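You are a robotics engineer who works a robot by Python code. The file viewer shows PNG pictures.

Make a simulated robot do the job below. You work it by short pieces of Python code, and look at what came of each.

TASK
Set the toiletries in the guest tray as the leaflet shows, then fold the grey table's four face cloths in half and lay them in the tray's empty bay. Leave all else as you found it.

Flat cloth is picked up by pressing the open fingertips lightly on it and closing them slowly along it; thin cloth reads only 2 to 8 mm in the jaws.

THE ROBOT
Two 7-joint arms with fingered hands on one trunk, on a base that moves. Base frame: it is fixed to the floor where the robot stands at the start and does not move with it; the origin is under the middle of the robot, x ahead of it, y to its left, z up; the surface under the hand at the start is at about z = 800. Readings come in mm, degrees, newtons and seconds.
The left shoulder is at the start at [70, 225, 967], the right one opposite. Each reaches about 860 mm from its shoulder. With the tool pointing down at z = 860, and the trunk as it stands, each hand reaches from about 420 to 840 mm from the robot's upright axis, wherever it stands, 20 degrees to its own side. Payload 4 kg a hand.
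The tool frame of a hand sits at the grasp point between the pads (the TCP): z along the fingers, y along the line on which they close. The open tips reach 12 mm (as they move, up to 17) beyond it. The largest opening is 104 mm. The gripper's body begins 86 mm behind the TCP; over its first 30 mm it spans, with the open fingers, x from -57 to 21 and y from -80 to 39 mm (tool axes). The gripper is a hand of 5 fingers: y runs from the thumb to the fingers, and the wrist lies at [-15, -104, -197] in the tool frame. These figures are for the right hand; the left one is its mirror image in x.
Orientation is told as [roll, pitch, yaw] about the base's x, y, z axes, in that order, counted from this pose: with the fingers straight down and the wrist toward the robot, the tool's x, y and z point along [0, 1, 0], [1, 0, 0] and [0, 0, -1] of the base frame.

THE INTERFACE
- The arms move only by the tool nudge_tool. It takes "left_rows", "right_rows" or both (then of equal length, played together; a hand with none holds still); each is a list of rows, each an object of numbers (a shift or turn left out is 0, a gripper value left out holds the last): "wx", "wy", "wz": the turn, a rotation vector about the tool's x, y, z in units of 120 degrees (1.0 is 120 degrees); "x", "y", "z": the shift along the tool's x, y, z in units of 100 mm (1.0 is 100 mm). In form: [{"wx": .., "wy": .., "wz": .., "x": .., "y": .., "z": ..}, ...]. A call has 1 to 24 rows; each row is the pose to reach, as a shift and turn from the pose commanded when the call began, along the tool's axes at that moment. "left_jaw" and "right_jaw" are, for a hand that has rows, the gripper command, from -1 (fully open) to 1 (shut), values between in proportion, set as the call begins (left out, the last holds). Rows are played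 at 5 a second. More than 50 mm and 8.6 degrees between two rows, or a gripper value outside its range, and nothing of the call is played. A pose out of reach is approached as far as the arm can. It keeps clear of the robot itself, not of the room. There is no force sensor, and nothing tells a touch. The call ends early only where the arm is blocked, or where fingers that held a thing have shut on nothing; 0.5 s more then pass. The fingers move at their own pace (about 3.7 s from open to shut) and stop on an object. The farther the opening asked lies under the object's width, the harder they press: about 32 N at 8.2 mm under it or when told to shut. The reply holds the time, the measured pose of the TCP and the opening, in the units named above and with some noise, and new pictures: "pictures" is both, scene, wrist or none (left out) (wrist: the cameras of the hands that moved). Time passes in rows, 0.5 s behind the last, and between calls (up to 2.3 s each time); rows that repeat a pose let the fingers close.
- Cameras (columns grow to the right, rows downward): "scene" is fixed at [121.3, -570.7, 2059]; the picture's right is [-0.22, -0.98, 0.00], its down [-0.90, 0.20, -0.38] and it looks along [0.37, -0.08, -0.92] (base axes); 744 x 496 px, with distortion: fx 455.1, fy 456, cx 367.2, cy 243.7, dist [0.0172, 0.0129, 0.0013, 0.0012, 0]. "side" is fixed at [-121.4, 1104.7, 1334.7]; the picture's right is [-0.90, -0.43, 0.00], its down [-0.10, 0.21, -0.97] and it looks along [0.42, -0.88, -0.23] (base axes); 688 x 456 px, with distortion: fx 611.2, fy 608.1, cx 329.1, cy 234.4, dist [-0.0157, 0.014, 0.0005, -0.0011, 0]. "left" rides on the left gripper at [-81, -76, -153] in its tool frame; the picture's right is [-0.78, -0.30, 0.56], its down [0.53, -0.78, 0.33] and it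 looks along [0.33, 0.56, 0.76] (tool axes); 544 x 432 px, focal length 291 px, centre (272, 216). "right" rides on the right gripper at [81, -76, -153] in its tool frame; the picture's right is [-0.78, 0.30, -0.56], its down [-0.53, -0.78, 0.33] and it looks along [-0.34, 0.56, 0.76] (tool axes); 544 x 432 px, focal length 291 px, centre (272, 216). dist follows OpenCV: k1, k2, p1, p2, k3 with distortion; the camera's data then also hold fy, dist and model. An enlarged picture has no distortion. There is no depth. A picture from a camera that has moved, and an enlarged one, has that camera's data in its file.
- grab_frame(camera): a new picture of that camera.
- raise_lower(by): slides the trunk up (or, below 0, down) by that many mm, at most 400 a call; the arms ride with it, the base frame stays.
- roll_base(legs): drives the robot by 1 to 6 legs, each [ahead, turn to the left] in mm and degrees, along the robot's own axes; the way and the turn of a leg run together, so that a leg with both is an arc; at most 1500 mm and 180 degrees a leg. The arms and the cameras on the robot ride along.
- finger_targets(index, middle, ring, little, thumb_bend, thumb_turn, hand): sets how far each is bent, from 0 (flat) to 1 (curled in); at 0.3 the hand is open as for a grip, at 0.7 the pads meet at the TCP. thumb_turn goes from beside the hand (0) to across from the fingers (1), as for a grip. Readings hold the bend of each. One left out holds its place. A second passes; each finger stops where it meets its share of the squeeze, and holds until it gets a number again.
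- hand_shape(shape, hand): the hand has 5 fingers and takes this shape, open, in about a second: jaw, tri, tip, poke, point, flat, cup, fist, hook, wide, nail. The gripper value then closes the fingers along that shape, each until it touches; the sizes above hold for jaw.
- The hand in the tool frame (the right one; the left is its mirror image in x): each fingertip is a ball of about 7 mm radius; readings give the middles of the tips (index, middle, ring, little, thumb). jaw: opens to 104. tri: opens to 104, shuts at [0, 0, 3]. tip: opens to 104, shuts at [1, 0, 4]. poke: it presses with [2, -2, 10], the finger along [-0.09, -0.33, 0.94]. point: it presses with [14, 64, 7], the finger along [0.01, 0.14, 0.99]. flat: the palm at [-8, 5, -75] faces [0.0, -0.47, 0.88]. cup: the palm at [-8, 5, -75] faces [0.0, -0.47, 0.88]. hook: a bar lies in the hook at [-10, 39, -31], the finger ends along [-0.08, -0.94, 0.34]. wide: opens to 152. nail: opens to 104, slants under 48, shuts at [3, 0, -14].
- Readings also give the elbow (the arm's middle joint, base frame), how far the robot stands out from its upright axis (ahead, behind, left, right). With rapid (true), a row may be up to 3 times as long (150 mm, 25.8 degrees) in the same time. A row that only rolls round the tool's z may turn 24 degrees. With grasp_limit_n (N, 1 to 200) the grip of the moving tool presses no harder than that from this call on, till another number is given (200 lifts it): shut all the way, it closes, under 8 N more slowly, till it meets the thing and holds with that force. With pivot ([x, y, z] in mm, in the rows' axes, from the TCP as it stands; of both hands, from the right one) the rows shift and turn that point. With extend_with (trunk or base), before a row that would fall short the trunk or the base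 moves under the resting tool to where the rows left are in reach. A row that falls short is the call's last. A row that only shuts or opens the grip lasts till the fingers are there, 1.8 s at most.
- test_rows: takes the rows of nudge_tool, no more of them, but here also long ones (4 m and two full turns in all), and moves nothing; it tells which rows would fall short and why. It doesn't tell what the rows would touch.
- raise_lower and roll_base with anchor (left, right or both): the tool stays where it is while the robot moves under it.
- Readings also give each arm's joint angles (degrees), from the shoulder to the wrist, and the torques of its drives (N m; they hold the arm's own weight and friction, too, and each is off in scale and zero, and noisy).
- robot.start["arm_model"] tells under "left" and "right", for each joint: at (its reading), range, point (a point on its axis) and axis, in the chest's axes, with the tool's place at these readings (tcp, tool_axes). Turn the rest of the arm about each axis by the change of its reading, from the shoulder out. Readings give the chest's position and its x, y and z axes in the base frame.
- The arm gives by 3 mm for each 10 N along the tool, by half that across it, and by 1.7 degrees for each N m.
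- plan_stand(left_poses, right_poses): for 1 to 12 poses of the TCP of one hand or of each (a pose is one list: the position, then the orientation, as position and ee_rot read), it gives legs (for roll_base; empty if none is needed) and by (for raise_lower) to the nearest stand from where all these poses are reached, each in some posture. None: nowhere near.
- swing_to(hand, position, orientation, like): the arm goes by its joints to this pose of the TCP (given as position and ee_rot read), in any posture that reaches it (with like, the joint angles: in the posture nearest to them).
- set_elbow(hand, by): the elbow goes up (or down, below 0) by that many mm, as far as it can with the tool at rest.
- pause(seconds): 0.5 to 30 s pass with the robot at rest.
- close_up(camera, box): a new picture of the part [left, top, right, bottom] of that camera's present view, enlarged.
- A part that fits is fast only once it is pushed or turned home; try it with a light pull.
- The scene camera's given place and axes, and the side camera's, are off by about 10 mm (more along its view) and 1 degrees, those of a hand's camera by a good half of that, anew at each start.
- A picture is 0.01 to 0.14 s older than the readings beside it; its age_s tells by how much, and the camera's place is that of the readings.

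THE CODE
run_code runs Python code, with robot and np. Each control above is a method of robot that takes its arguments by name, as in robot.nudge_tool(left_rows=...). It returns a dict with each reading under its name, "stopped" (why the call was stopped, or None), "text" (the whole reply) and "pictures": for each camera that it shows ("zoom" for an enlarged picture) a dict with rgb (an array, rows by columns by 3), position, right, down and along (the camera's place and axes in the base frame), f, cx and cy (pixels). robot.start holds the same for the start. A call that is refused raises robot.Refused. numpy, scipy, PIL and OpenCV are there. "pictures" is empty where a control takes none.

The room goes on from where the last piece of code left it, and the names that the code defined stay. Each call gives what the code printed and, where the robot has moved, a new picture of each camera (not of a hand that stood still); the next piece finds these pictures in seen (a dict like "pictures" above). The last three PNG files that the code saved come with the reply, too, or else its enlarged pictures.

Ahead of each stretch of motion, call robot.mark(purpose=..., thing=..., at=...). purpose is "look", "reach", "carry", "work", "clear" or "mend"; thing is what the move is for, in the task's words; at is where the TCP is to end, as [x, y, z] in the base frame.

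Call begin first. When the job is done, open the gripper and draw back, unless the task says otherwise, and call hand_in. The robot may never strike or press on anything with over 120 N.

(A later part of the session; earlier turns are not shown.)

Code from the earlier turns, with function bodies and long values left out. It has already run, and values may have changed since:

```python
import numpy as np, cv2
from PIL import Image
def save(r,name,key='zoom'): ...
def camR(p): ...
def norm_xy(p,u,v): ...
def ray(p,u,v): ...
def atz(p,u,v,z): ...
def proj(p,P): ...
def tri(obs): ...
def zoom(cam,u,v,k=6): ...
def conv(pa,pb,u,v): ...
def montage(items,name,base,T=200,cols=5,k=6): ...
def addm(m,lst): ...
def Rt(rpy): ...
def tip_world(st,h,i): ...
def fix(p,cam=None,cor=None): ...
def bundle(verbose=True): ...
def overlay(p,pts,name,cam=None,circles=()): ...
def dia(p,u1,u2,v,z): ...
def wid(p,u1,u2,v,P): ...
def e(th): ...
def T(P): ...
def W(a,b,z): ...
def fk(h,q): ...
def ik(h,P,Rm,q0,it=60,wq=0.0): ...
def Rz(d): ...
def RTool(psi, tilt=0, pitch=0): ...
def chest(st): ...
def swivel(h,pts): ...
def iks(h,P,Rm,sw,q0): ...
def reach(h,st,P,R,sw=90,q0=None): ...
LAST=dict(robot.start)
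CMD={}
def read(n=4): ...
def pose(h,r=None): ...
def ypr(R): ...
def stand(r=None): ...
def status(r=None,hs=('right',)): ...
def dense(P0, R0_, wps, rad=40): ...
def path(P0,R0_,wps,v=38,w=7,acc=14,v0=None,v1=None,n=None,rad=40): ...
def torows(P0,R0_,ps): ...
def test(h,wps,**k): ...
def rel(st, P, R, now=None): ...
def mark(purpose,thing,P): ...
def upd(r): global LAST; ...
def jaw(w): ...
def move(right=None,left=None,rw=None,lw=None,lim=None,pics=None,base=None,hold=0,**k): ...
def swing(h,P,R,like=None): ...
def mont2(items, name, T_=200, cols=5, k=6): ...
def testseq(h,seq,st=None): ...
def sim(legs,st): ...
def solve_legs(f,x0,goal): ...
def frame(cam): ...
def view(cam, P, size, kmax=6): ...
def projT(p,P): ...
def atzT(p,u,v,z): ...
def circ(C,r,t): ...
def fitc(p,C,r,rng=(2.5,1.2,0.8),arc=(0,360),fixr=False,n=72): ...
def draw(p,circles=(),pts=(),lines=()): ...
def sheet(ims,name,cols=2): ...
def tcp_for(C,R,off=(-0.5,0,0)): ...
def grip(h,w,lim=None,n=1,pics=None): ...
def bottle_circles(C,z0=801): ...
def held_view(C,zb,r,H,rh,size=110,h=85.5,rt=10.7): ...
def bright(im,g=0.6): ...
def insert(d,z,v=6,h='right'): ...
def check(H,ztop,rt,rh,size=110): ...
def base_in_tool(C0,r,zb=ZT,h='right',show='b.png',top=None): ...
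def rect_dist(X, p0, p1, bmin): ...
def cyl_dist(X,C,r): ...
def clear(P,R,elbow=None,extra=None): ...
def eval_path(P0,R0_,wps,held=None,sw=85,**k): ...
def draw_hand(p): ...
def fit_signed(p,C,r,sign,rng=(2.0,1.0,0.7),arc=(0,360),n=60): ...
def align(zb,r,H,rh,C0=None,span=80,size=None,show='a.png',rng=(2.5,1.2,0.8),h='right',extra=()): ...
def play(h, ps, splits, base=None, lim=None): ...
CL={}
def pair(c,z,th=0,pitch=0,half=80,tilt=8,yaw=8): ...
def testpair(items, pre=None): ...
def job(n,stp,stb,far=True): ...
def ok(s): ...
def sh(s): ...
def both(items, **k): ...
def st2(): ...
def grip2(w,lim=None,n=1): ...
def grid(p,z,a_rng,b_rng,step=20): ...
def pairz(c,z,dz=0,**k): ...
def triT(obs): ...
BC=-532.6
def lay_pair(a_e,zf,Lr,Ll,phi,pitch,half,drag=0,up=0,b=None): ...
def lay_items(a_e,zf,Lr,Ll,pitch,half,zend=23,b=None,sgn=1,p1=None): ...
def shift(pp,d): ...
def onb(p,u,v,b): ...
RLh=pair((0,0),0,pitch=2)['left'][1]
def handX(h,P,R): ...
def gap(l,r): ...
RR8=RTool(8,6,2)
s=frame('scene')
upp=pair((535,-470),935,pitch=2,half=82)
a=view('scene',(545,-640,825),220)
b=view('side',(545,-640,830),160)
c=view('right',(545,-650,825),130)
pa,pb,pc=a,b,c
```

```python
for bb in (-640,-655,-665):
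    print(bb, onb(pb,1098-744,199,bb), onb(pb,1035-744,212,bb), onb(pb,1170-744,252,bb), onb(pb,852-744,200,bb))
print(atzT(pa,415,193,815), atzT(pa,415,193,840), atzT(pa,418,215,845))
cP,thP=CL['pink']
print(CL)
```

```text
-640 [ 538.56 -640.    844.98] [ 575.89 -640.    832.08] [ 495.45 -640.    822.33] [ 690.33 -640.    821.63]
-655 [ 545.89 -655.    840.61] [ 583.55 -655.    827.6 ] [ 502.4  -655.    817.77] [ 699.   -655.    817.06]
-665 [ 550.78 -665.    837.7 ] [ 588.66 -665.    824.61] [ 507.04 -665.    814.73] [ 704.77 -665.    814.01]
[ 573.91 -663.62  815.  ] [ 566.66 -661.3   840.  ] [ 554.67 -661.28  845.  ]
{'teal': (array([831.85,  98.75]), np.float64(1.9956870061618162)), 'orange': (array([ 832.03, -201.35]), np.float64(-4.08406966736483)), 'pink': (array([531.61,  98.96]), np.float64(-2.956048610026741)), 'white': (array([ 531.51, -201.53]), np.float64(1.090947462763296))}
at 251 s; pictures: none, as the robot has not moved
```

```python
np.set_printoptions(suppress=True,precision=1,linewidth=200)
q0=np.array(LAST['right_joint angles']); c0,Rc0=chest(stand())
pk=pair(cP,900,thP,1.5)
print(pk)
for tgt in [(532,-120,935),(532,-60,930),(532,-250,950)]:
    for sw in (50,70,90):
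        q1,er,pts,s_=reach('right',stand(),np.array(tgt,float),pk['right'][1],sw)
        tr=[c0+Rc0@fk('right',q0+(q1-q0)*u)[0] for u in np.linspace(0,1,9)]
        print(tgt,sw,q1,round(er,1),'elbow',pts[3]); print('   ',np.round(tr).astype(int).tolist())
```

```text
{'right': (array([527.5,  19.1, 900. ]), array([[-0.1,  1. ,  0. ],
       [ 1. ,  0.1,  0.1],
       [ 0.1,  0. , -1. ]])), 'left': (array([535.7, 178.9, 900. ]), array([[ 0.2,  1. , -0. ],
       [ 1. , -0.2, -0.1],
       [-0.1,  0. , -1. ]]))}
(532, -120, 935) 50 [  53.7    0.9  -69.7  111.6   19.3 -105.2   76.4] 0.0 elbow [ 430.3 -449.9  988.9]
    [[534, -551, 934], [535, -597, 909], [534, -600, 870], [541, -561, 830], [554, -488, 806], [568, -394, 807], [572, -293, 834], [561, -199, 879], [532, -120, 935]]
(532, -120, 935) 70 [ 69.3   4.7 -82.5 111.6  33.  -97.6  91.9] 0.0 elbow [ 469.3 -472.5 1064.3]
    [[534, -551, 934], [536, -594, 914], [537, -590, 879], [548, -542, 845], [564, -460, 830], [575, -362, 837], [573, -264, 863], [557, -182, 899], [532, -120, 935]]
(532, -120, 935) 90 [ 85.3   5.  -95.8 111.6  44.2 -87.  105.2] 0.0 elbow [ 488.5 -474.5 1150. ]
    [[534, -551, 934], [537, -590, 919], [543, -576, 888], [558, -515, 863], [575, -421, 858], [580, -317, 873], [568, -224, 897], [547, -157, 919], [532, -120, 935]]
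(532, -60, 930) 50 [  55.2   -8.4  -72.6  100.8   17.4 -102.9   78.3] 0.0 elbow [ 431.1 -396.8  999. ]
    [[534, -551, 934], [540, -603, 906], [541, -608, 859], [551, -563, 811], [568, -478, 781], [583, -368, 782], [586, -252, 814], [569, -146, 867], [532, -60, 930]]
(532, -60, 930) 70 [ 69.9  -5.3 -84.2 100.8  32.1 -96.2  92.9] 0.0 elbow [ 468.8 -414.4 1068.6]
    [[534, -551, 934], [540, -600, 911], [545, -597, 868], [559, -542, 827], [579, -447, 807], [592, -333, 816], [587, -222, 848], [565, -128, 889], [532, -60, 930]]
(532, -60, 930) 90 [ 84.9  -5.4 -96.2 100.8  44.7 -86.3 105.3] 0.0 elbow [ 486.4 -414.6 1147.8]
    [[534, -551, 934], [541, -596, 915], [551, -582, 878], [571, -513, 846], [592, -406, 839], [597, -287, 857], [581, -181, 886], [553, -104, 911], [532, -60, 930]]
(532, -250, 950) 50 [  48.5   20.9  -57.9  129.3   26.3 -105.5   68.7] 0.0 elbow [ 398.8 -564.6  978.6]
    [[534, -551, 934], [530, -584, 919], [526, -587, 896], [527, -562, 873], [534, -515, 859], [542, -451, 860], [548, -381, 878], [545, -312, 909], [532, -250, 950]]
(532, -250, 950) 70 [ 66.2  28.  -74.9 129.3  36.8 -95.8  84.7] 0.0 elbow [ 432.  -601.5 1062.2]
    [[534, -551, 934], [529, -584, 923], [526, -583, 903], [529, -551, 884], [538, -497, 874], [546, -429, 879], [548, -360, 896], [543, -298, 921], [532, -250, 950]]
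(532, -250, 950) 90 [ 86.1  29.6 -94.3 129.3  44.3 -83.6  98.8] 0.0 elbow [ 450.6 -610.3 1157.2]
    [[534, -551, 934], [530, -582, 927], [529, -573, 910], [535, -530, 896], [545, -464, 892], [550, -391, 902], [546, -323, 919], [537, -274, 935], [532, -250, 950]]
at 251 s; pictures: none, as the robot has not moved
```

```python
Rs=pose('right')[1]
res=[]
for stP in [(535,-552,935),(535,-530,980),(535,-500,990)]:
    qs,_,_=ik('right',Rc0.T@(np.array(stP,float)-c0),Rc0.T@Rs,q0)
    for tgt in [(532,-350,990),(532,-250,990),(532,-150,980),(532,-80,970)]:
        for sw in (80,100):
            q1,er,pts,s_=reach('right',stand(),np.array(tgt,float),pk['right'][1],sw)
            tr=np.array([c0+Rc0@fk('right',qs+(q1-qs)*u)[0] for u in np.linspace(0,1,21)])
            print(stP,np.round(qs),tgt,sw,np.round(q1),'minz',tr[:,2].min().round(),'at',tr[tr[:,2].argmin()].round(),'minb',tr[:,1].min().round())
print(testpair([(None,{'left':pk['left'],'right':(np.array([535,-520,985.]),Rs)})]))
```

```text
(535, -552, 935) [-22. 117.  -3. 128.  52. -21.  70.] (532, -350, 990) 80 [ 76.  50. -75. 137.  51. -84.  80.] minz 928.0 at [ 532. -538.  928.] minb -583.0
(535, -552, 935) [-22. 117.  -3. 128.  52. -21.  70.] (532, -350, 990) 100 [ 103.   50. -104.  137.   54.  -70.   91.] minz 935.0 at [ 535. -552.  935.] minb -581.0
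(535, -552, 935) [-22. 117.  -3. 128.  52. -21.  70.] (532, -250, 990) 80 [ 80.  29. -80. 130.  48. -93.  91.] minz 905.0 at [ 547. -506.  905.] minb -584.0
(535, -552, 935) [-22. 117.  -3. 128.  52. -21.  70.] (532, -250, 990) 100 [ 100.   29. -100.  130.   54.  -78.  103.] minz 922.0 at [ 545. -527.  922.] minb -579.0
(535, -552, 935) [-22. 117.  -3. 128.  52. -21.  70.] (532, -150, 980) 80 [ 81.  10. -84. 117.  45. -96.  97.] minz 876.0 at [ 567. -484.  876.] minb -591.0
(535, -552, 935) [-22. 117.  -3. 128.  52. -21.  70.] (532, -150, 980) 100 [ 98.  10. -98. 117.  54. -83. 108.] minz 901.0 at [ 571. -485.  901.] minb -584.0
(535, -552, 935) [-22. 117.  -3. 128.  52. -21.  70.] (532, -80, 970) 80 [ 81.  -2. -86. 105.  43. -95.  98.] minz 852.0 at [ 583. -474.  852.] minb -598.0
(535, -552, 935) [-22. 117.  -3. 128.  52. -21.  70.] (532, -80, 970) 100 [ 96.  -3. -98. 105.  54. -83. 109.] minz 881.0 at [ 587. -479.  881.] minb -591.0
(535, -530, 980) [-17. 125.  -3. 131.  61. -20.  71.] (532, -350, 990) 80 [ 76.  50. -75. 137.  51. -84.  80.] minz 952.0 at [ 532. -511.  952.] minb -577.0
(535, -530, 980) [-17. 125.  -3. 131.  61. -20.  71.] (532, -350, 990) 100 [ 103.   50. -104.  137.   54.  -70.   91.] minz 963.0 at [ 534. -500.  963.] minb -577.0
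(535, -530, 980) [-17. 125.  -3. 131.  61. -20.  71.] (532, -250, 990) 80 [ 80.  29. -80. 130.  48. -93.  91.] minz 931.0 at [ 551. -464.  931.] minb -578.0
(535, -530, 980) [-17. 125.  -3. 131.  61. -20.  71.] (532, -250, 990) 100 [ 100.   29. -100.  130.   54.  -78.  103.] minz 952.0 at [ 552. -485.  952.] minb -572.0
(535, -530, 980) [-17. 125.  -3. 131.  61. -20.  71.] (532, -150, 980) 80 [ 81.  10. -84. 117.  45. -96.  97.] minz 904.0 at [ 573. -463.  904.] minb -585.0
(535, -530, 980) [-17. 125.  -3. 131.  61. -20.  71.] (532, -150, 980) 100 [ 98.  10. -98. 117.  54. -83. 108.] minz 933.0 at [ 577. -463.  933.] minb -577.0
(535, -530, 980) [-17. 125.  -3. 131.  61. -20.  71.] (532, -80, 970) 80 [ 81.  -2. -86. 105.  43. -95.  98.] minz 881.0 at [ 594. -448.  881.] minb -593.0
(535, -530, 980) [-17. 125.  -3. 131.  61. -20.  71.] (532, -80, 970) 100 [ 96.  -3. -98. 105.  54. -83. 109.] minz 915.0 at [ 598. -453.  915.] minb -583.0
(535, -500, 990) [-20. 125.   6. 134.  60. -26.  75.] (532, -350, 990) 80 [ 76.  50. -75. 137.  51. -84.  80.] minz 962.0 at [ 534. -494.  962.] minb -567.0
(535, -500, 990) [-20. 125.   6. 134.  60. -26.  75.] (532, -350, 990) 100 [ 103.   50. -104.  137.   54.  -70.   91.] minz 974.0 at [ 537. -478.  974.] minb -564.0
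(535, -500, 990) [-20. 125.   6. 134.  60. -26.  75.] (532, -250, 990) 80 [ 80.  29. -80. 130.  48. -93.  91.] minz 942.0 at [ 552. -468.  942.] minb -567.0
(535, -500, 990) [-20. 125.   6. 134.  60. -26.  75.] (532, -250, 990) 100 [ 100.   29. -100.  130.   54.  -78.  103.] minz 965.0 at [ 556. -458.  965.] minb -560.0
(535, -500, 990) [-20. 125.   6. 134.  60. -26.  75.] (532, -150, 980) 80 [ 81.  10. -84. 117.  45. -96.  97.] minz 916.0 at [ 580. -433.  916.] minb -575.0
(535, -500, 990) [-20. 125.   6. 134.  60. -26.  75.] (532, -150, 980) 100 [ 98.  10. -98. 117.  54. -83. 108.] minz 947.0 at [ 578. -467.  947.] minb -566.0
(535, -500, 990) [-20. 125.   6. 134.  60. -26.  75.] (532, -80, 970) 80 [ 81.  -2. -86. 105.  43. -95.  98.] minz 892.0 at [ 602. -412.  892.] minb -584.0
(535, -500, 990) [-20. 125.   6. 134.  60. -26.  75.] (532, -80, 970) 100 [ 96.  -3. -98. 105.  54. -83. 109.] minz 929.0 at [ 606. -414.  929.] minb -574.0
every row is in reach
at 251 s; pictures: scene, side
```

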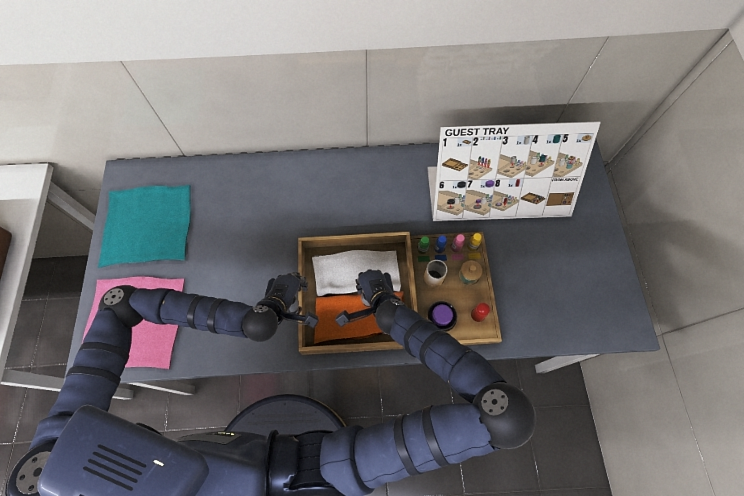

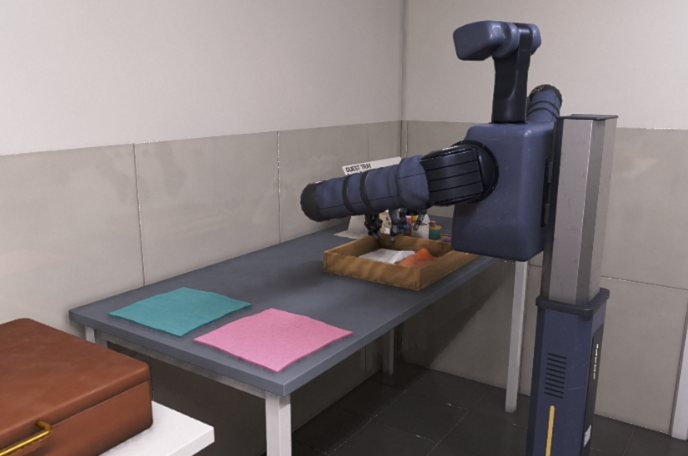

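```python
mark('reach','pink face cloth',pk['left'][0])
upd(robot.hand_shape(shape='tip',hand='left'))
r=move(left=[(np.array([535,-100,945.]),pk['left'][1],80),pk['left']],right=[(np.array([535,-505,988.]),Rs)],base=dict(CMD),lw=64,v=44)
st2()
mark('reach','pink face cloth',pk['right'][0])
try:
    r=swing('right',np.array([532,-250,988.]),pk['right'][1],like=[85,29,-85,130,49,-88,94])
    CMD['right']=(np.array([532,-250,988.]),pk['right'][1])
except robot.Refused as ex: print('refused',ex)
st2(); print(LAST['left_fingertips'])
```

```text
t 255.8 stopped: None stand [  97.2 -227.4   -1.9 1179. ]
  left [535.9 179.7 901.5] rpy [ -7.5  -1.5 -10.8] w 63.4 q [ 69.  99. -88. 117.  84. -33.  12.] elbow [ 154.  325. 1192.]
  right [ 535.4 -503.9  987.2] rpy [ 7.6 -2.1  7.7] w 8.1 q [-20. 124.   5. 133.  60. -26.  74.] elbow [ 234. -729. 1348.]
    left dz to command 1.5 tips [[-0.9, 38.2, 4.5], [9.5, -3.3, -47.4], [-0.2, -39.9, 2.7]]
    right dz to command -0.8 tips [[8.3, 11.0, 3.4], [-8.5, 10.7, 3.6], [0.6, -11.9, 2.6]]
t 259.8 stopped: None stand [  97.2 -227.3   -1.9 1179. ]
  left [535.7 179.8 901.6] rpy [ -7.5  -1.4 -10.8] w 63.4 q [ 69.  99. -88. 117.  84. -33.  12.] elbow [ 154.  325. 1192.]
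  right [ 532.2 -249.6  988.2] rpy [ 7.7 -1.4  5.1] w 8.1 q [ 83.  29. -83. 130.  49. -91.  93.] elbow [ 450. -608. 1144.]
    left dz to command 1.6 tips [[-0.9, 38.2, 4.5], [9.5, -3.3, -47.4], [-0.2, -39.9, 2.7]]
    right dz to command 0.2 tips [[8.3, 11.0, 3.4], [-8.5, 10.7, 3.6], [0.6, -11.9, 2.6]]
[[-0.9, 38.2, 4.5], [9.5, -3.3, -47.4], [25.6, -6.8, -55.8], [36.4, -8.1, -62.1], [-0.2, -39.9, 2.7]]
at 260 s; pictures: scene, right, left, side
```

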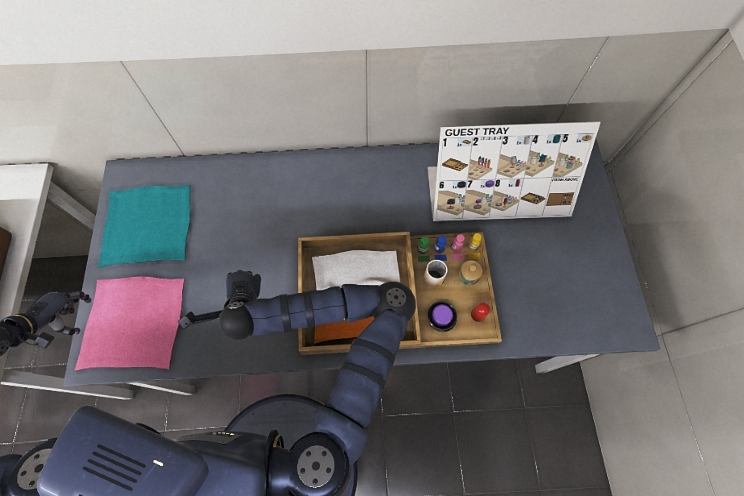

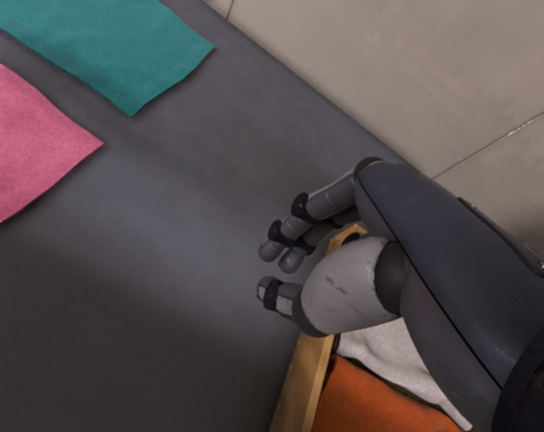

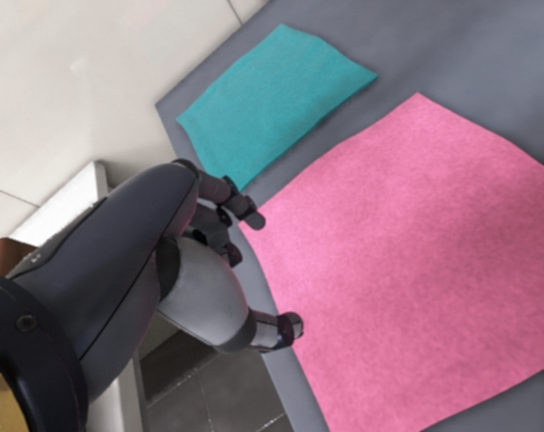

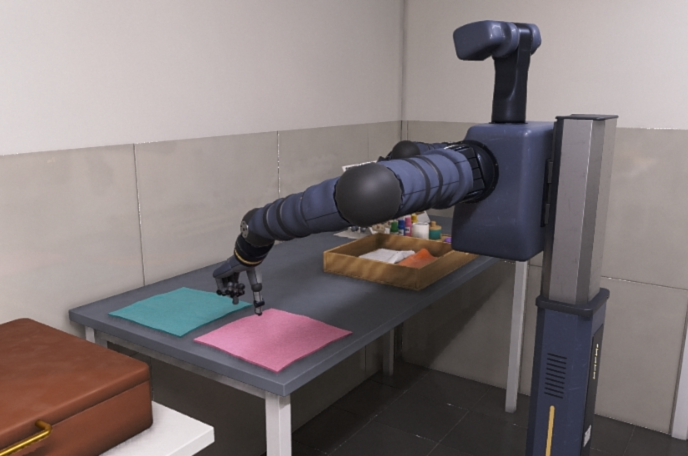

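```python
lowp=pair(cP,819,thP,1.5); midp=pair(cP,865,thP,1.5)
print(testpair([(None,{'left':pk['left'],'right':(np.array([530,-60,930.]),pk['right'][1])}),(None,midp),(None,pair(cP,812,thP,1.5)),(None,pair(cP,990,thP,4)),(None,pair((500,-200),1000,0,0)),(None,pair((444,BC),990,0,-10))]))
print(gap(lowp['left'],lowp['right']))
mark('reach','pink face cloth',pair(cP,812.5,thP,1.5)['right'][0])
upd(robot.hand_shape(shape='tip',hand='right'))
r=move(right=[(np.array([528,19,915.]),pk['right'][1],70),lowp['right']],left=[lowp['left']],base=dict(CMD),rw=64,v=40)
st2()
a=view('side',(531,99,815),260); b=view('scene',(531,99,803),330)
sheet([Image.fromarray(a['rgb']),Image.fromarray(b['rgb'])],'a.png')
```

```text
left hand would fall short: row 5 (row 5: joint 4 at its end (1 is at the shoulder); short by 76.0 mm and 1.0 degrees; the last pose is in reach with the trunk moved by 100.0 mm; with extend_with the robot looks for a place from w
17.91710146458346
t 263.7 stopped: None stand [  97.1 -227.2   -1.9 1179.1]
  left [535.9 179.9 820.8] rpy [ -7.5  -1.4 -10.8] w 63.4 q [ 62.  93. -96. 111.  73. -20.  19.] elbow [ 187.  325. 1176.]
  right [527.6  19.3 818.8] rpy [ 7.7 -1.4  5.1] w 67.7 q [ 60. -18. -94.  77.  22. -83.  94.] elbow [ 429. -342. 1023.]
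    left dz to command 1.8 tips [[-0.9, 38.2, 4.5], [9.5, -3.3, -47.4], [-0.2, -39.9, 2.7]]
    right dz to command -0.2 tips [[0.6, 38.7, 4.2], [-8.9, -3.5, -47.5], [0.0, -39.9, 3.3]]
at 264 s; pictures: scene, right, left, side, a.png
```

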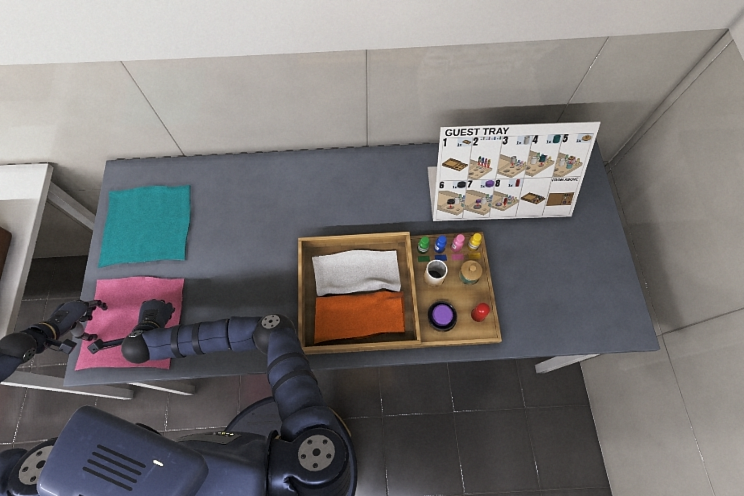

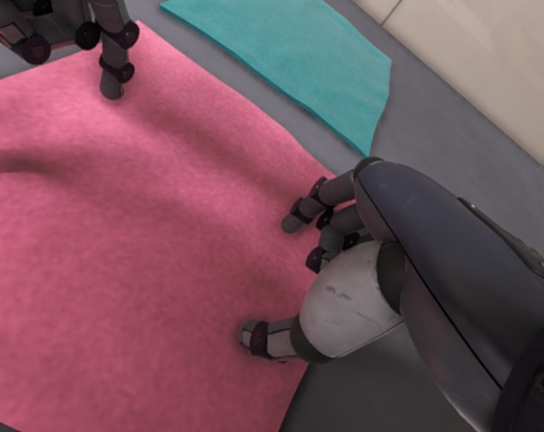

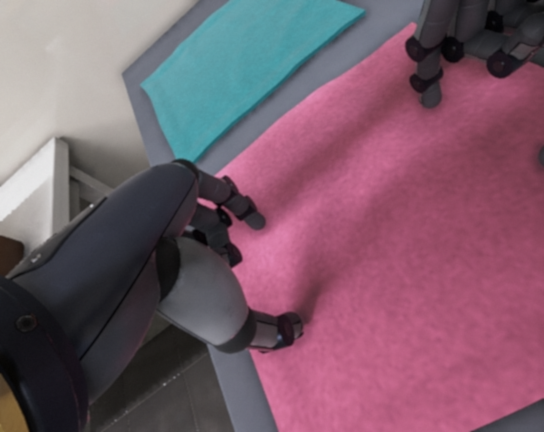

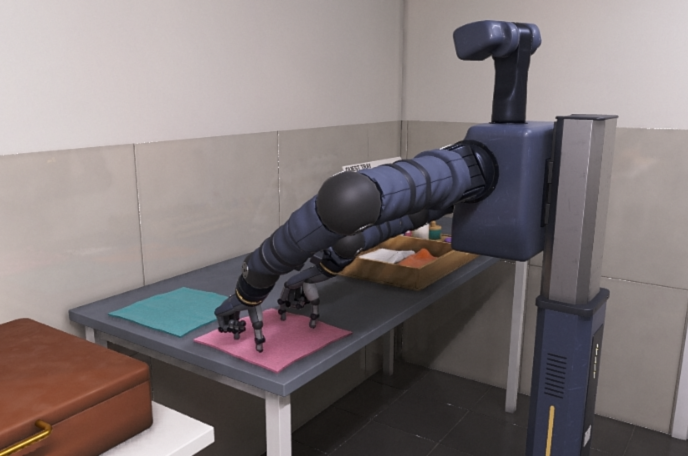

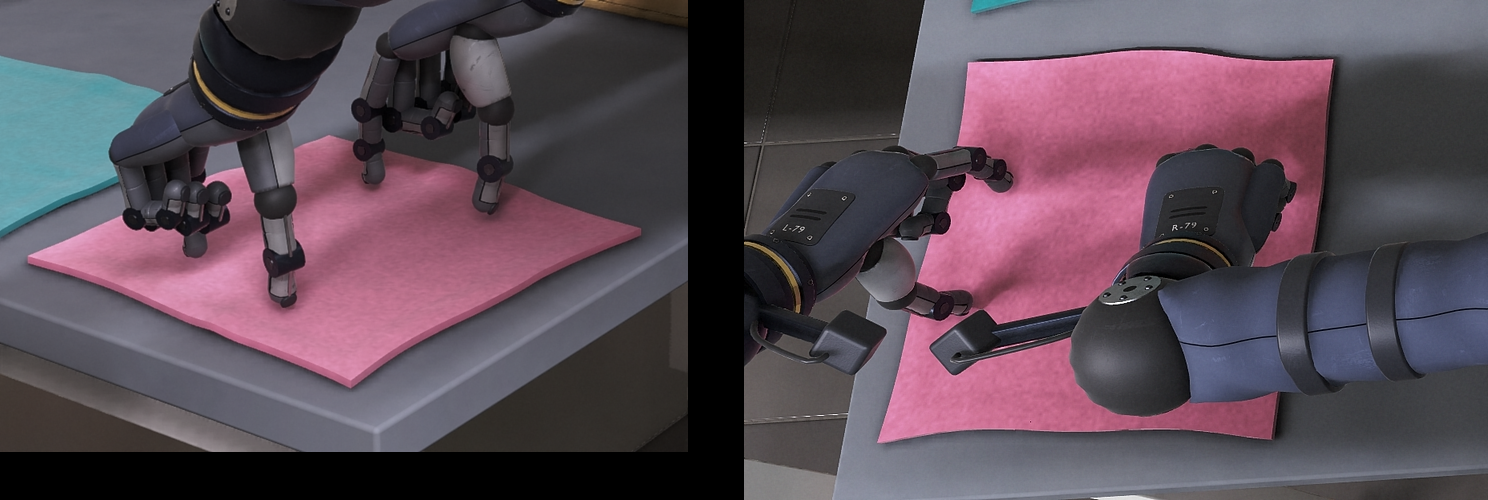

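```python
CMD['left']=(CMD['left'][0]+[0.2,1.0,1.8],CMD['left'][1]); CMD['right']=(CMD['right'][0]+[0,0,-0.2],CMD['right'][1])
tq0={h:np.array(LAST[h+'_joint torques']) if h+'_joint torques' in LAST else None for h in ('left','right')}
print([k for k in LAST.keys()])
gp=pair(cP,812.0,thP,1.5)
r=both([(gp,)],base=dict(CMD),v=5,v0=4,v1=2)
st2()
```

```text
['stopped', 'text', 'clock', 'left_position', 'left_ee_rot', 'left_width', 'left_shape', 'left_bend', 'left_fingertips', 'left_joint angles', 'left_joint torques', 'left_elbow', 'right_position', 'right_ee_rot', 'right_width', 'right_shape', 'right_bend', 'right_fingertips', 'right_joint angles', 'right_joint torques', 'right_elbow', "left joints allow a turn about the tool's z of", "right joints allow a turn about the tool's z of", 'trunk travel left (down, up)', 'robot x, y, heading', 'stands out', 'chest position', 'chest axes', 'pictures']
t 264.6 stopped: None stand [  96.3 -227.9   -1.9 1179.4]
  left [535.5 179.3 814.1] rpy [ -7.5  -1.4 -10.8] w 63.2 q [ 62.  92. -96. 110.  72. -19.  20.] elbow [ 190.  326. 1174.]
  right [526.4  19.7 814. ] rpy [ 7.9 -1.2  5. ] w 59.9 q [ 61. -18. -96.  76.  24. -82.  96.] elbow [ 431. -341. 1028.]
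    left dz to command 2.1 tips [[-0.9, 38.2, 4.5], [9.5, -3.3, -47.4], [-0.2, -39.9, 2.7]]
    right dz to command 2.0 tips [[-0.8, 33.6, 3.6], [-9.5, -3.7, -47.5], [0.4, -38.5, 3.2]]
at 265 s; pictures: scene, right, left, side
```

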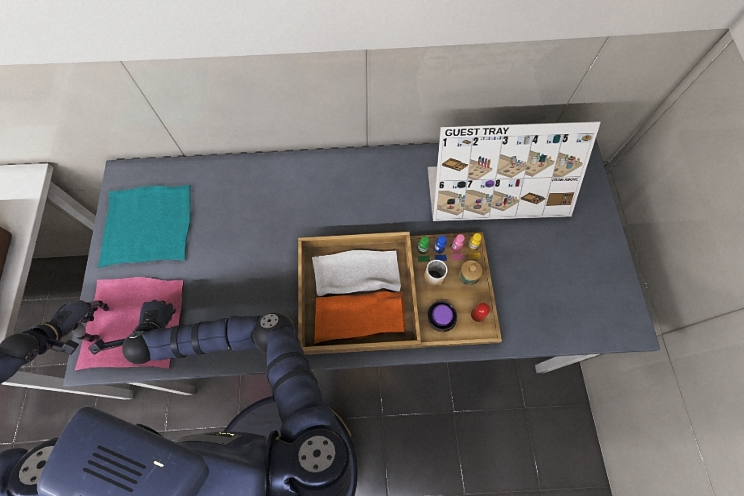

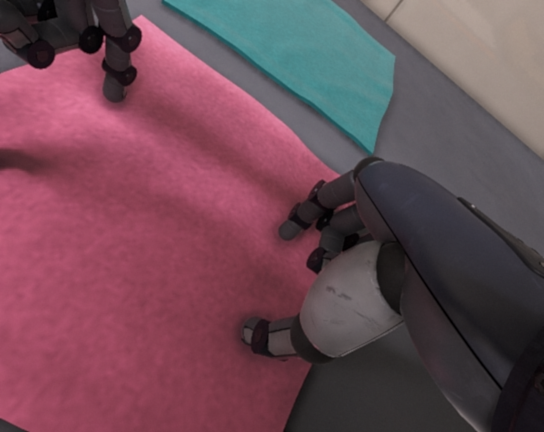

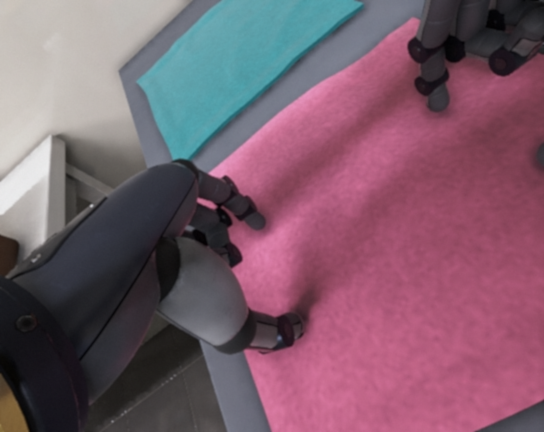

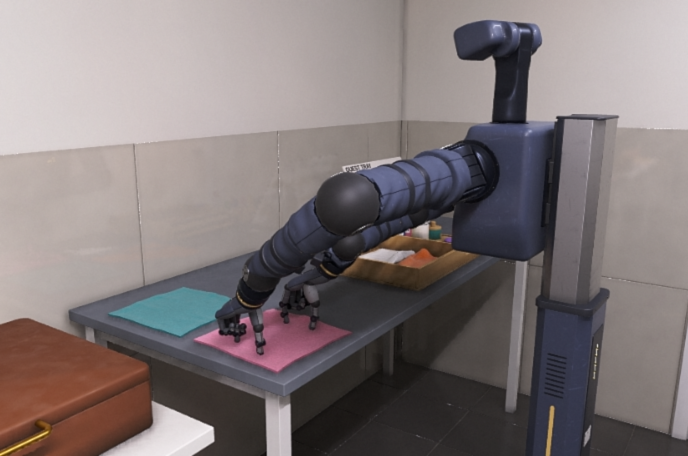

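```python
mark('reach','pink face cloth',gp['right'][0])
r=grip2(0,lim=20,n=2)
st2()
a=view('side',(531,99,815),260); b=view('scene',(531,99,803),330); c=view('right',pose('right')[0],110); d=view('left',pose('left')[0],110)
sheet([Image.fromarray(x['rgb']) for x in (a,b,c,d)],'a.png')
```

```text
grip 2.0 8.1 None
t 268.5 stopped: None stand [  95.8 -227.6   -1.9 1179.2]
  left [533.7 178.7 813.5] rpy [ -7.5  -1.2 -10.8] w 2.0 q [ 62.  92. -96. 110.  71. -19.  21.] elbow [ 190.  326. 1174.]
  right [526.8  19.6 814.4] rpy [ 7.9 -1.5  5.1] w 8.1 q [ 61. -18. -96.  76.  23. -82.  96.] elbow [ 431. -342. 1028.]
    left dz to command 1.5 tips [[-3.6, -8.9, -0.9], [9.1, -3.7, -54.9], [0.4, -25.5, 3.0]]
    right dz to command 2.4 tips [[1.9, 6.0, 2.1], [-8.6, -2.9, -57.7], [-1.6, -6.9, 1.4]]
at 268 s; pictures: scene, right, left, side, a.png
```

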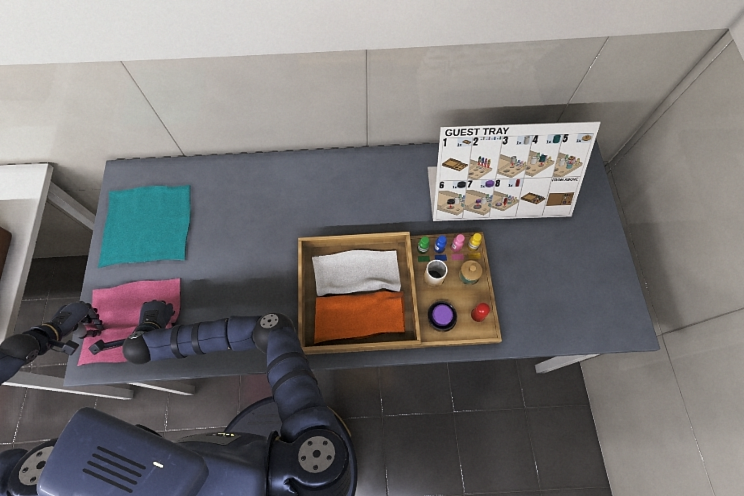

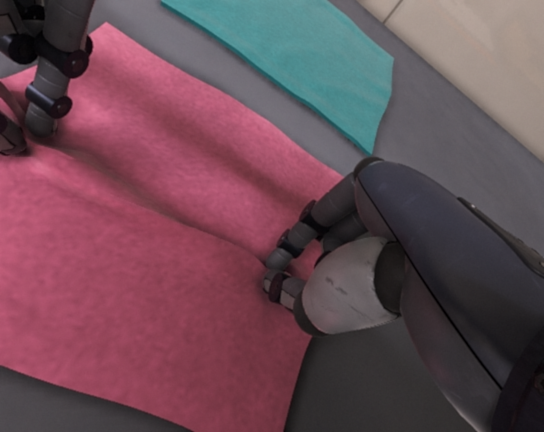

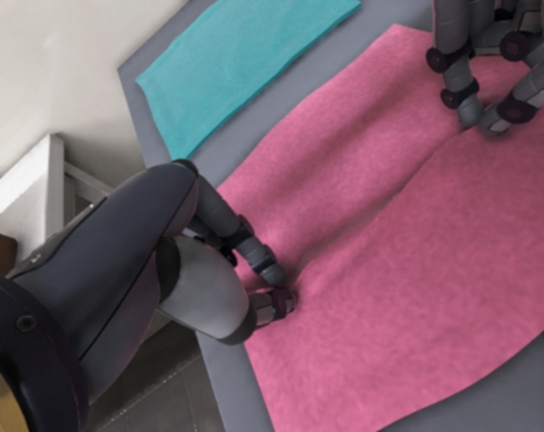

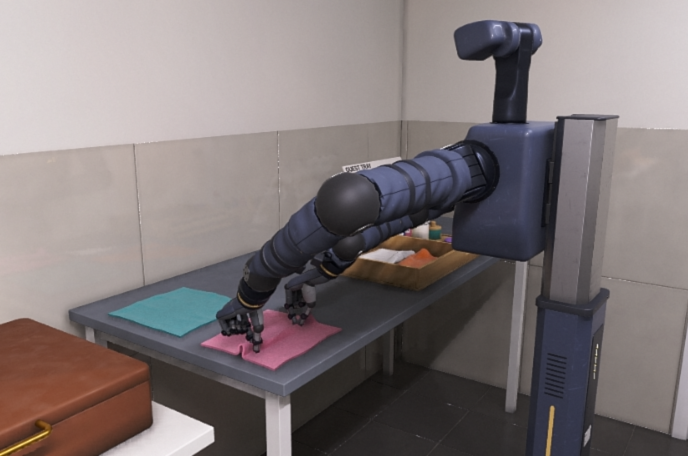

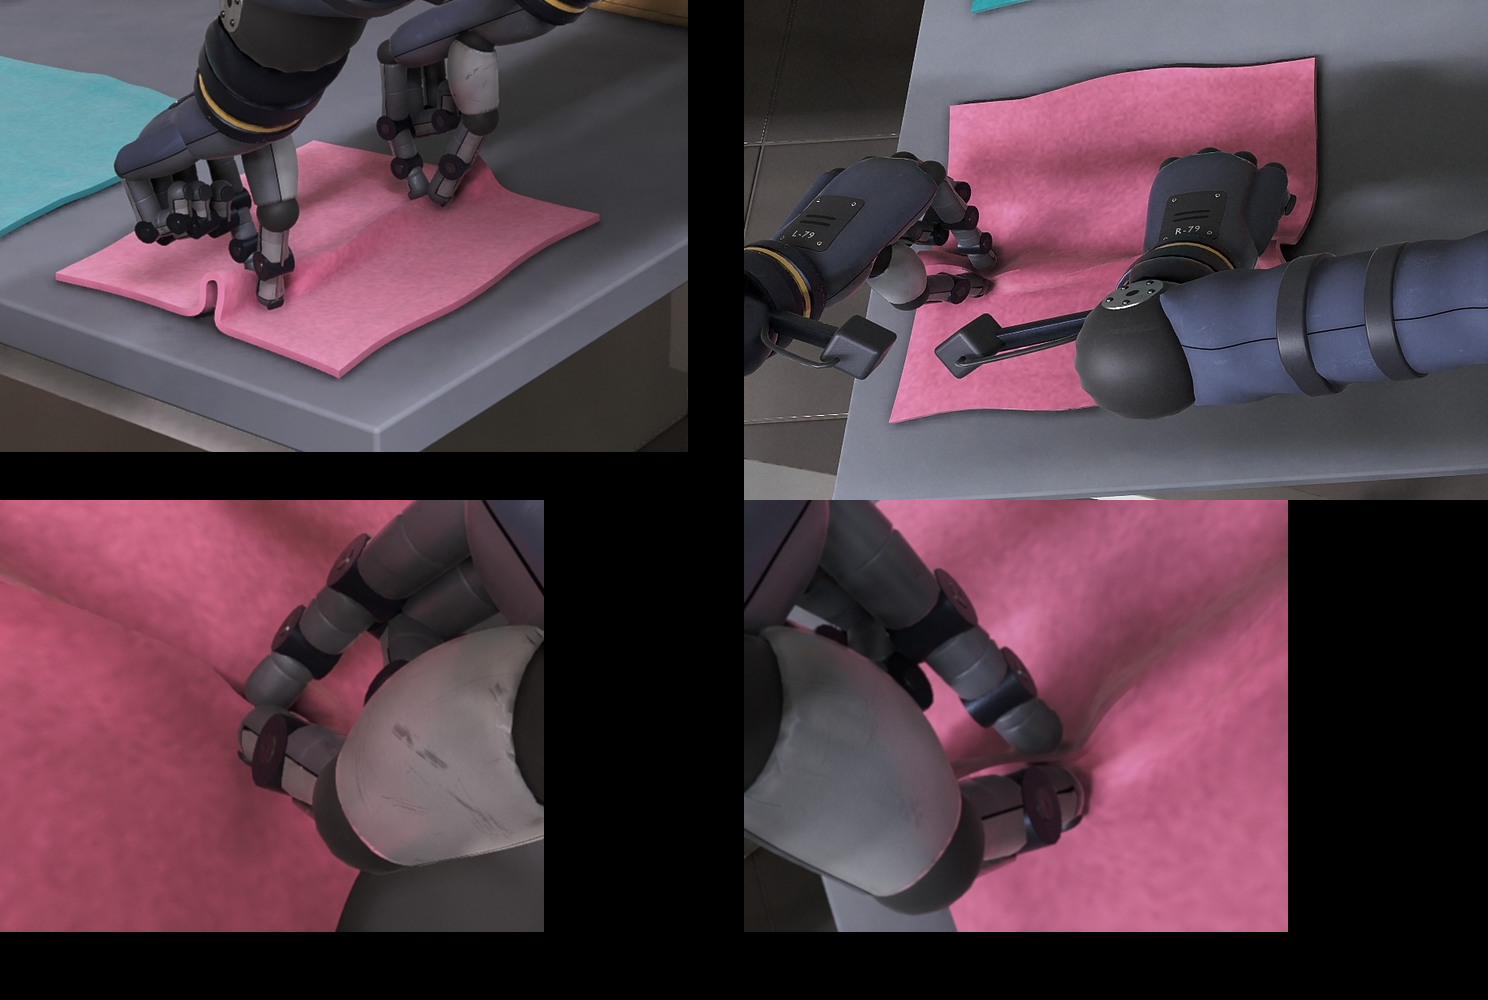

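```python
PR=pose('right')[0]; PL=pose('left')[0]
a=view('side',PR+[0,0,-3],70); b=view('left',PR,70); c=view('right',PR,60); d=view('right',PL+[-15,0,0],90)
sheet([bright(Image.fromarray(x['rgb'])) if False else Image.fromarray(x['rgb']) for x in (a,b,c,d)],'a.png')
print(LAST['right_bend'],LAST['left_bend']); print(LAST['text'])
```

```text
[0.71, 1.0, 1.0, 1.0, 0.67, 1.0] [0.74, 0.98, 1.0, 1.0, 0.58, 1.0]
clock: 268.5
left_position: [555.8, 88.6, 813.5]
left_ee_rot: [-7.5, -1.2, -20.2]
left_width: 2.0
left_shape: tip
left_bend: [0.74, 0.98, 1.0, 1.0, 0.58, 1.0]
left_fingertips: [[-3.6, -8.9, -0.9], [9.1, -3.7, -54.9], [24.1, -6.9, -63.1], [35.8, -6.9, -68.9], [0.4, -25.5, 3.0]]
left_joint angles: [61.7, 92.2, -96.1, 110.5, 71.3, -19.1, 20.7]
left_joint torques: [4.5, 5.19, 5.0, 0.42, -0.31, 0.7, 0.02]
left_elbow: [241.0, 290.0, 1174.0]
right_position: [522.9, -67.2, 814.4]
right_ee_rot: [7.9, -1.5, -4.4]
right_width: 8.1
right_shape: tip
right_bend: [0.71, 1.0, 1.0, 1.0, 0.67, 1.0]
right_fingertips: [[1.9, 6.0, 2.1], [-8.6, -2.9, -57.7], [-26.0, -3.4, -65.7], [-36.2, -6.0, -70.6], [-1.6, -6.9, 1.4]]
right_joint angles: [60.9, -18.2, -95.7, 76.5, 23.4, -81.5, 96.2]
right_joint torques: [8.46, -4.2, 7.12, 1.77, -0.24, -0.46, -0.05]
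right_elbow: [369.0, -408.0, 1028.0]
left joints allow a turn about the tool's z of: [0.0, 0.0]
right joints allow a turn about the tool's z of: [0.0, -70.0]
trunk travel left (down, up): [-674.0, 266.0]
robot x, y, heading: [59.1, -239.1, -11.4]
stands out: [470.0, 270.0, 620.0, 310.0]
chest position: [57.1, -240.2, 1179.2]
chest axes: [[0.9806, -0.1961, 0.0012], [0.1961, 0.9806, 0.0001], [-0.0012, 0.0001, 1.0]]
at 268 s; pictures: a.png
```

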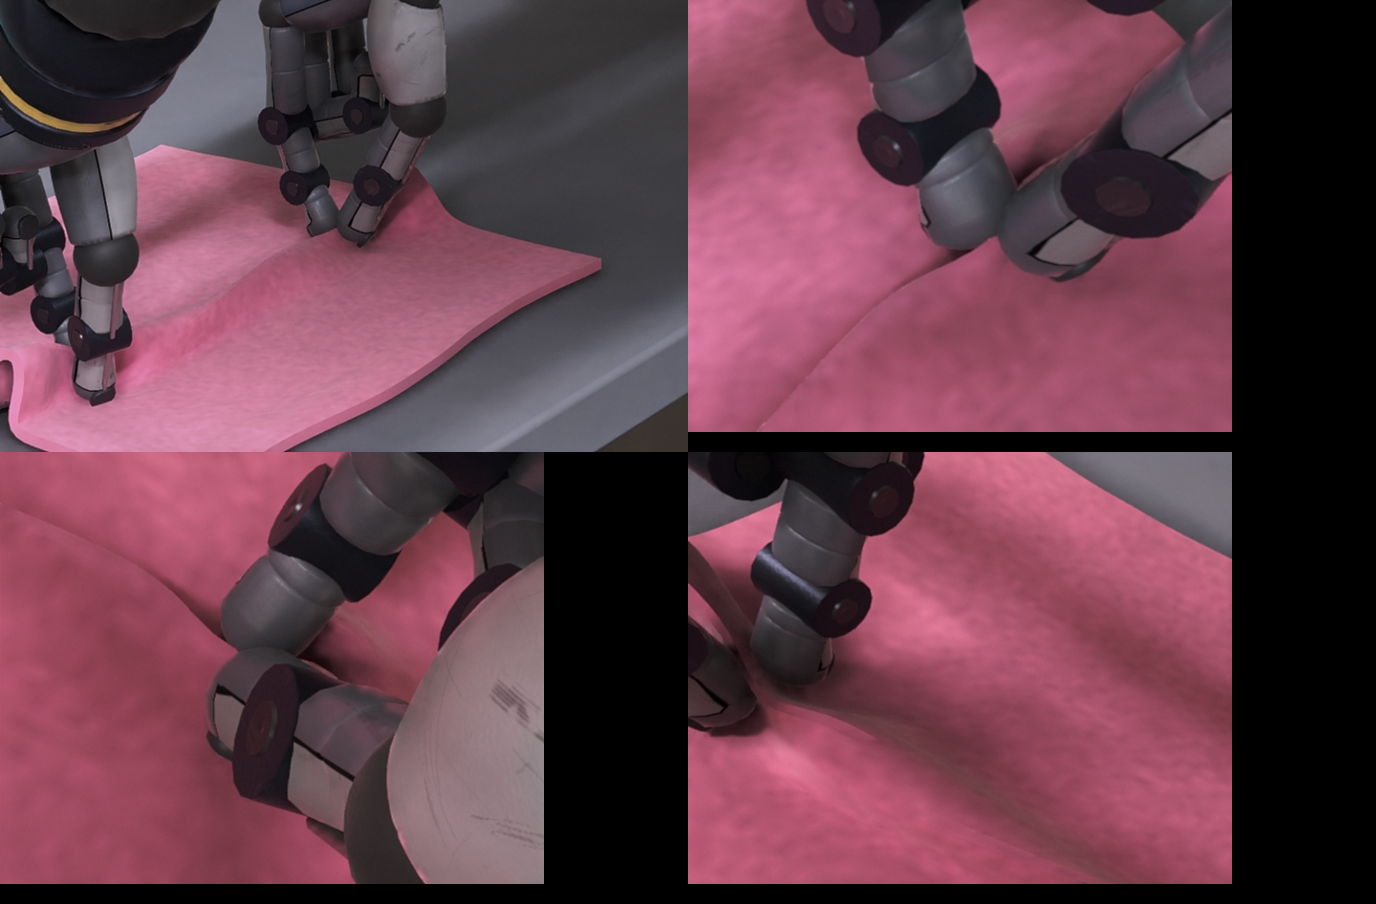

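```python
mark('carry','pink face cloth',pair(cP,843,thP,1.5)['right'][0])
r=both([(pair(cP,843,thP,1.5),)],base=dict(CMD),v=10,v0=4,v1=4,acc=5)
st2()
PR=pose('right')[0]; PL=pose('left')[0]
a=view('side',(531,99,825),220); b=view('left',PR,110); c=view('right',PR,110); d=view('left',PL+[-15,0,0],110)
sheet([Image.fromarray(x['rgb']) for x in (a,b,c,d)],'a.png')
```

```text
t 269.8 stopped: None stand [  97.  -227.3   -1.9 1179.8]
  left [535.6 179.1 842.2] rpy [ -7.5  -1.5 -10.8] w 0.4 q [ 63.  95. -93. 113.  76. -23.  17.] elbow [ 177.  325. 1182.]
  right [527.6  19.8 842.9] rpy [ 7.8 -1.3  5. ] w 3.6 q [ 60. -18. -90.  79.  22. -86.  92.] elbow [ 430. -342. 1027.]
    left dz to command -0.8 tips [[-3.9, -8.3, -0.4], [9.2, -2.2, -58.1], [0.2, -22.6, 2.8]]
    right dz to command -0.1 tips [[2.5, 4.1, 2.7], [-9.0, -3.5, -54.9], [-4.5, -3.5, 1.2]]
at 270 s; pictures: scene, right, left, side, a.png
```

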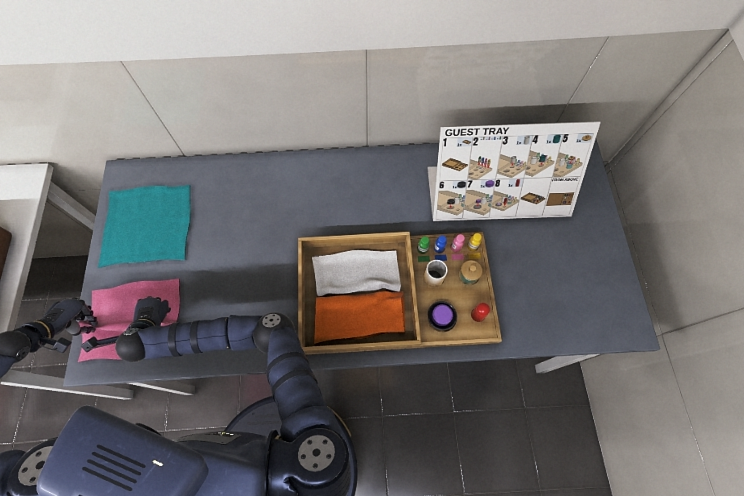

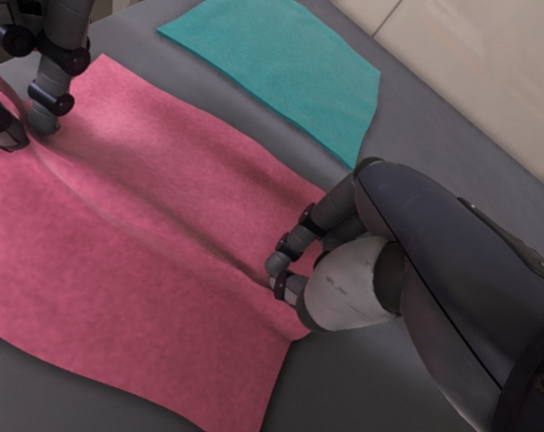

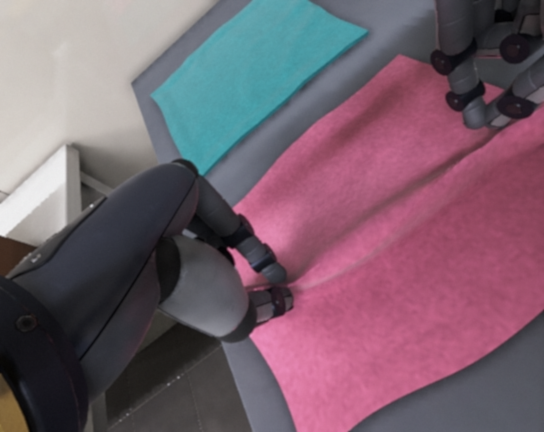

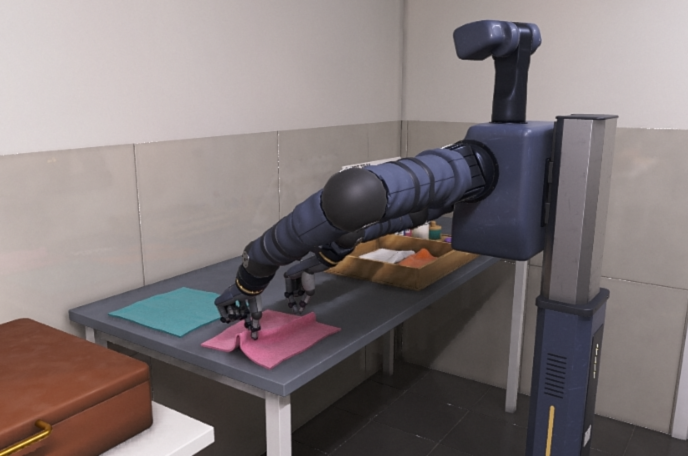

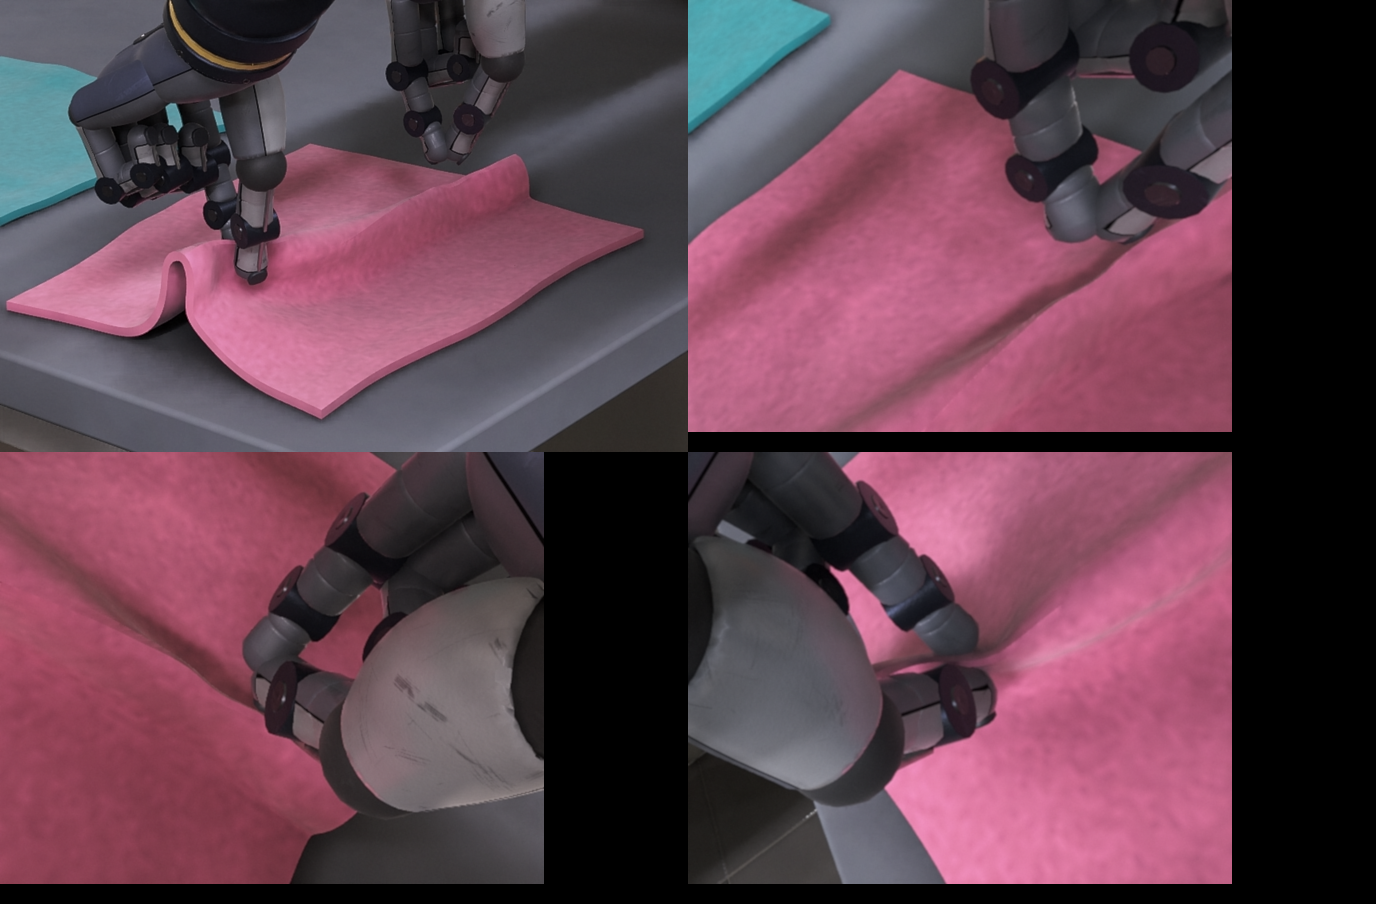

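```python
ps=view('scene',(531,99,803),330); pd=view('side',(531,60,815),200); pr=frame('right'); pl=frame('left')
sheet([Image.fromarray(ps['rgb']),Image.fromarray(pd['rgb'])],'a.png')
sheet([Image.fromarray(pr['rgb']).resize((816,648)),Image.fromarray(pl['rgb']).resize((816,648))],'b.png')
```

```text
at 270 s; pictures: a.png, b.png
```

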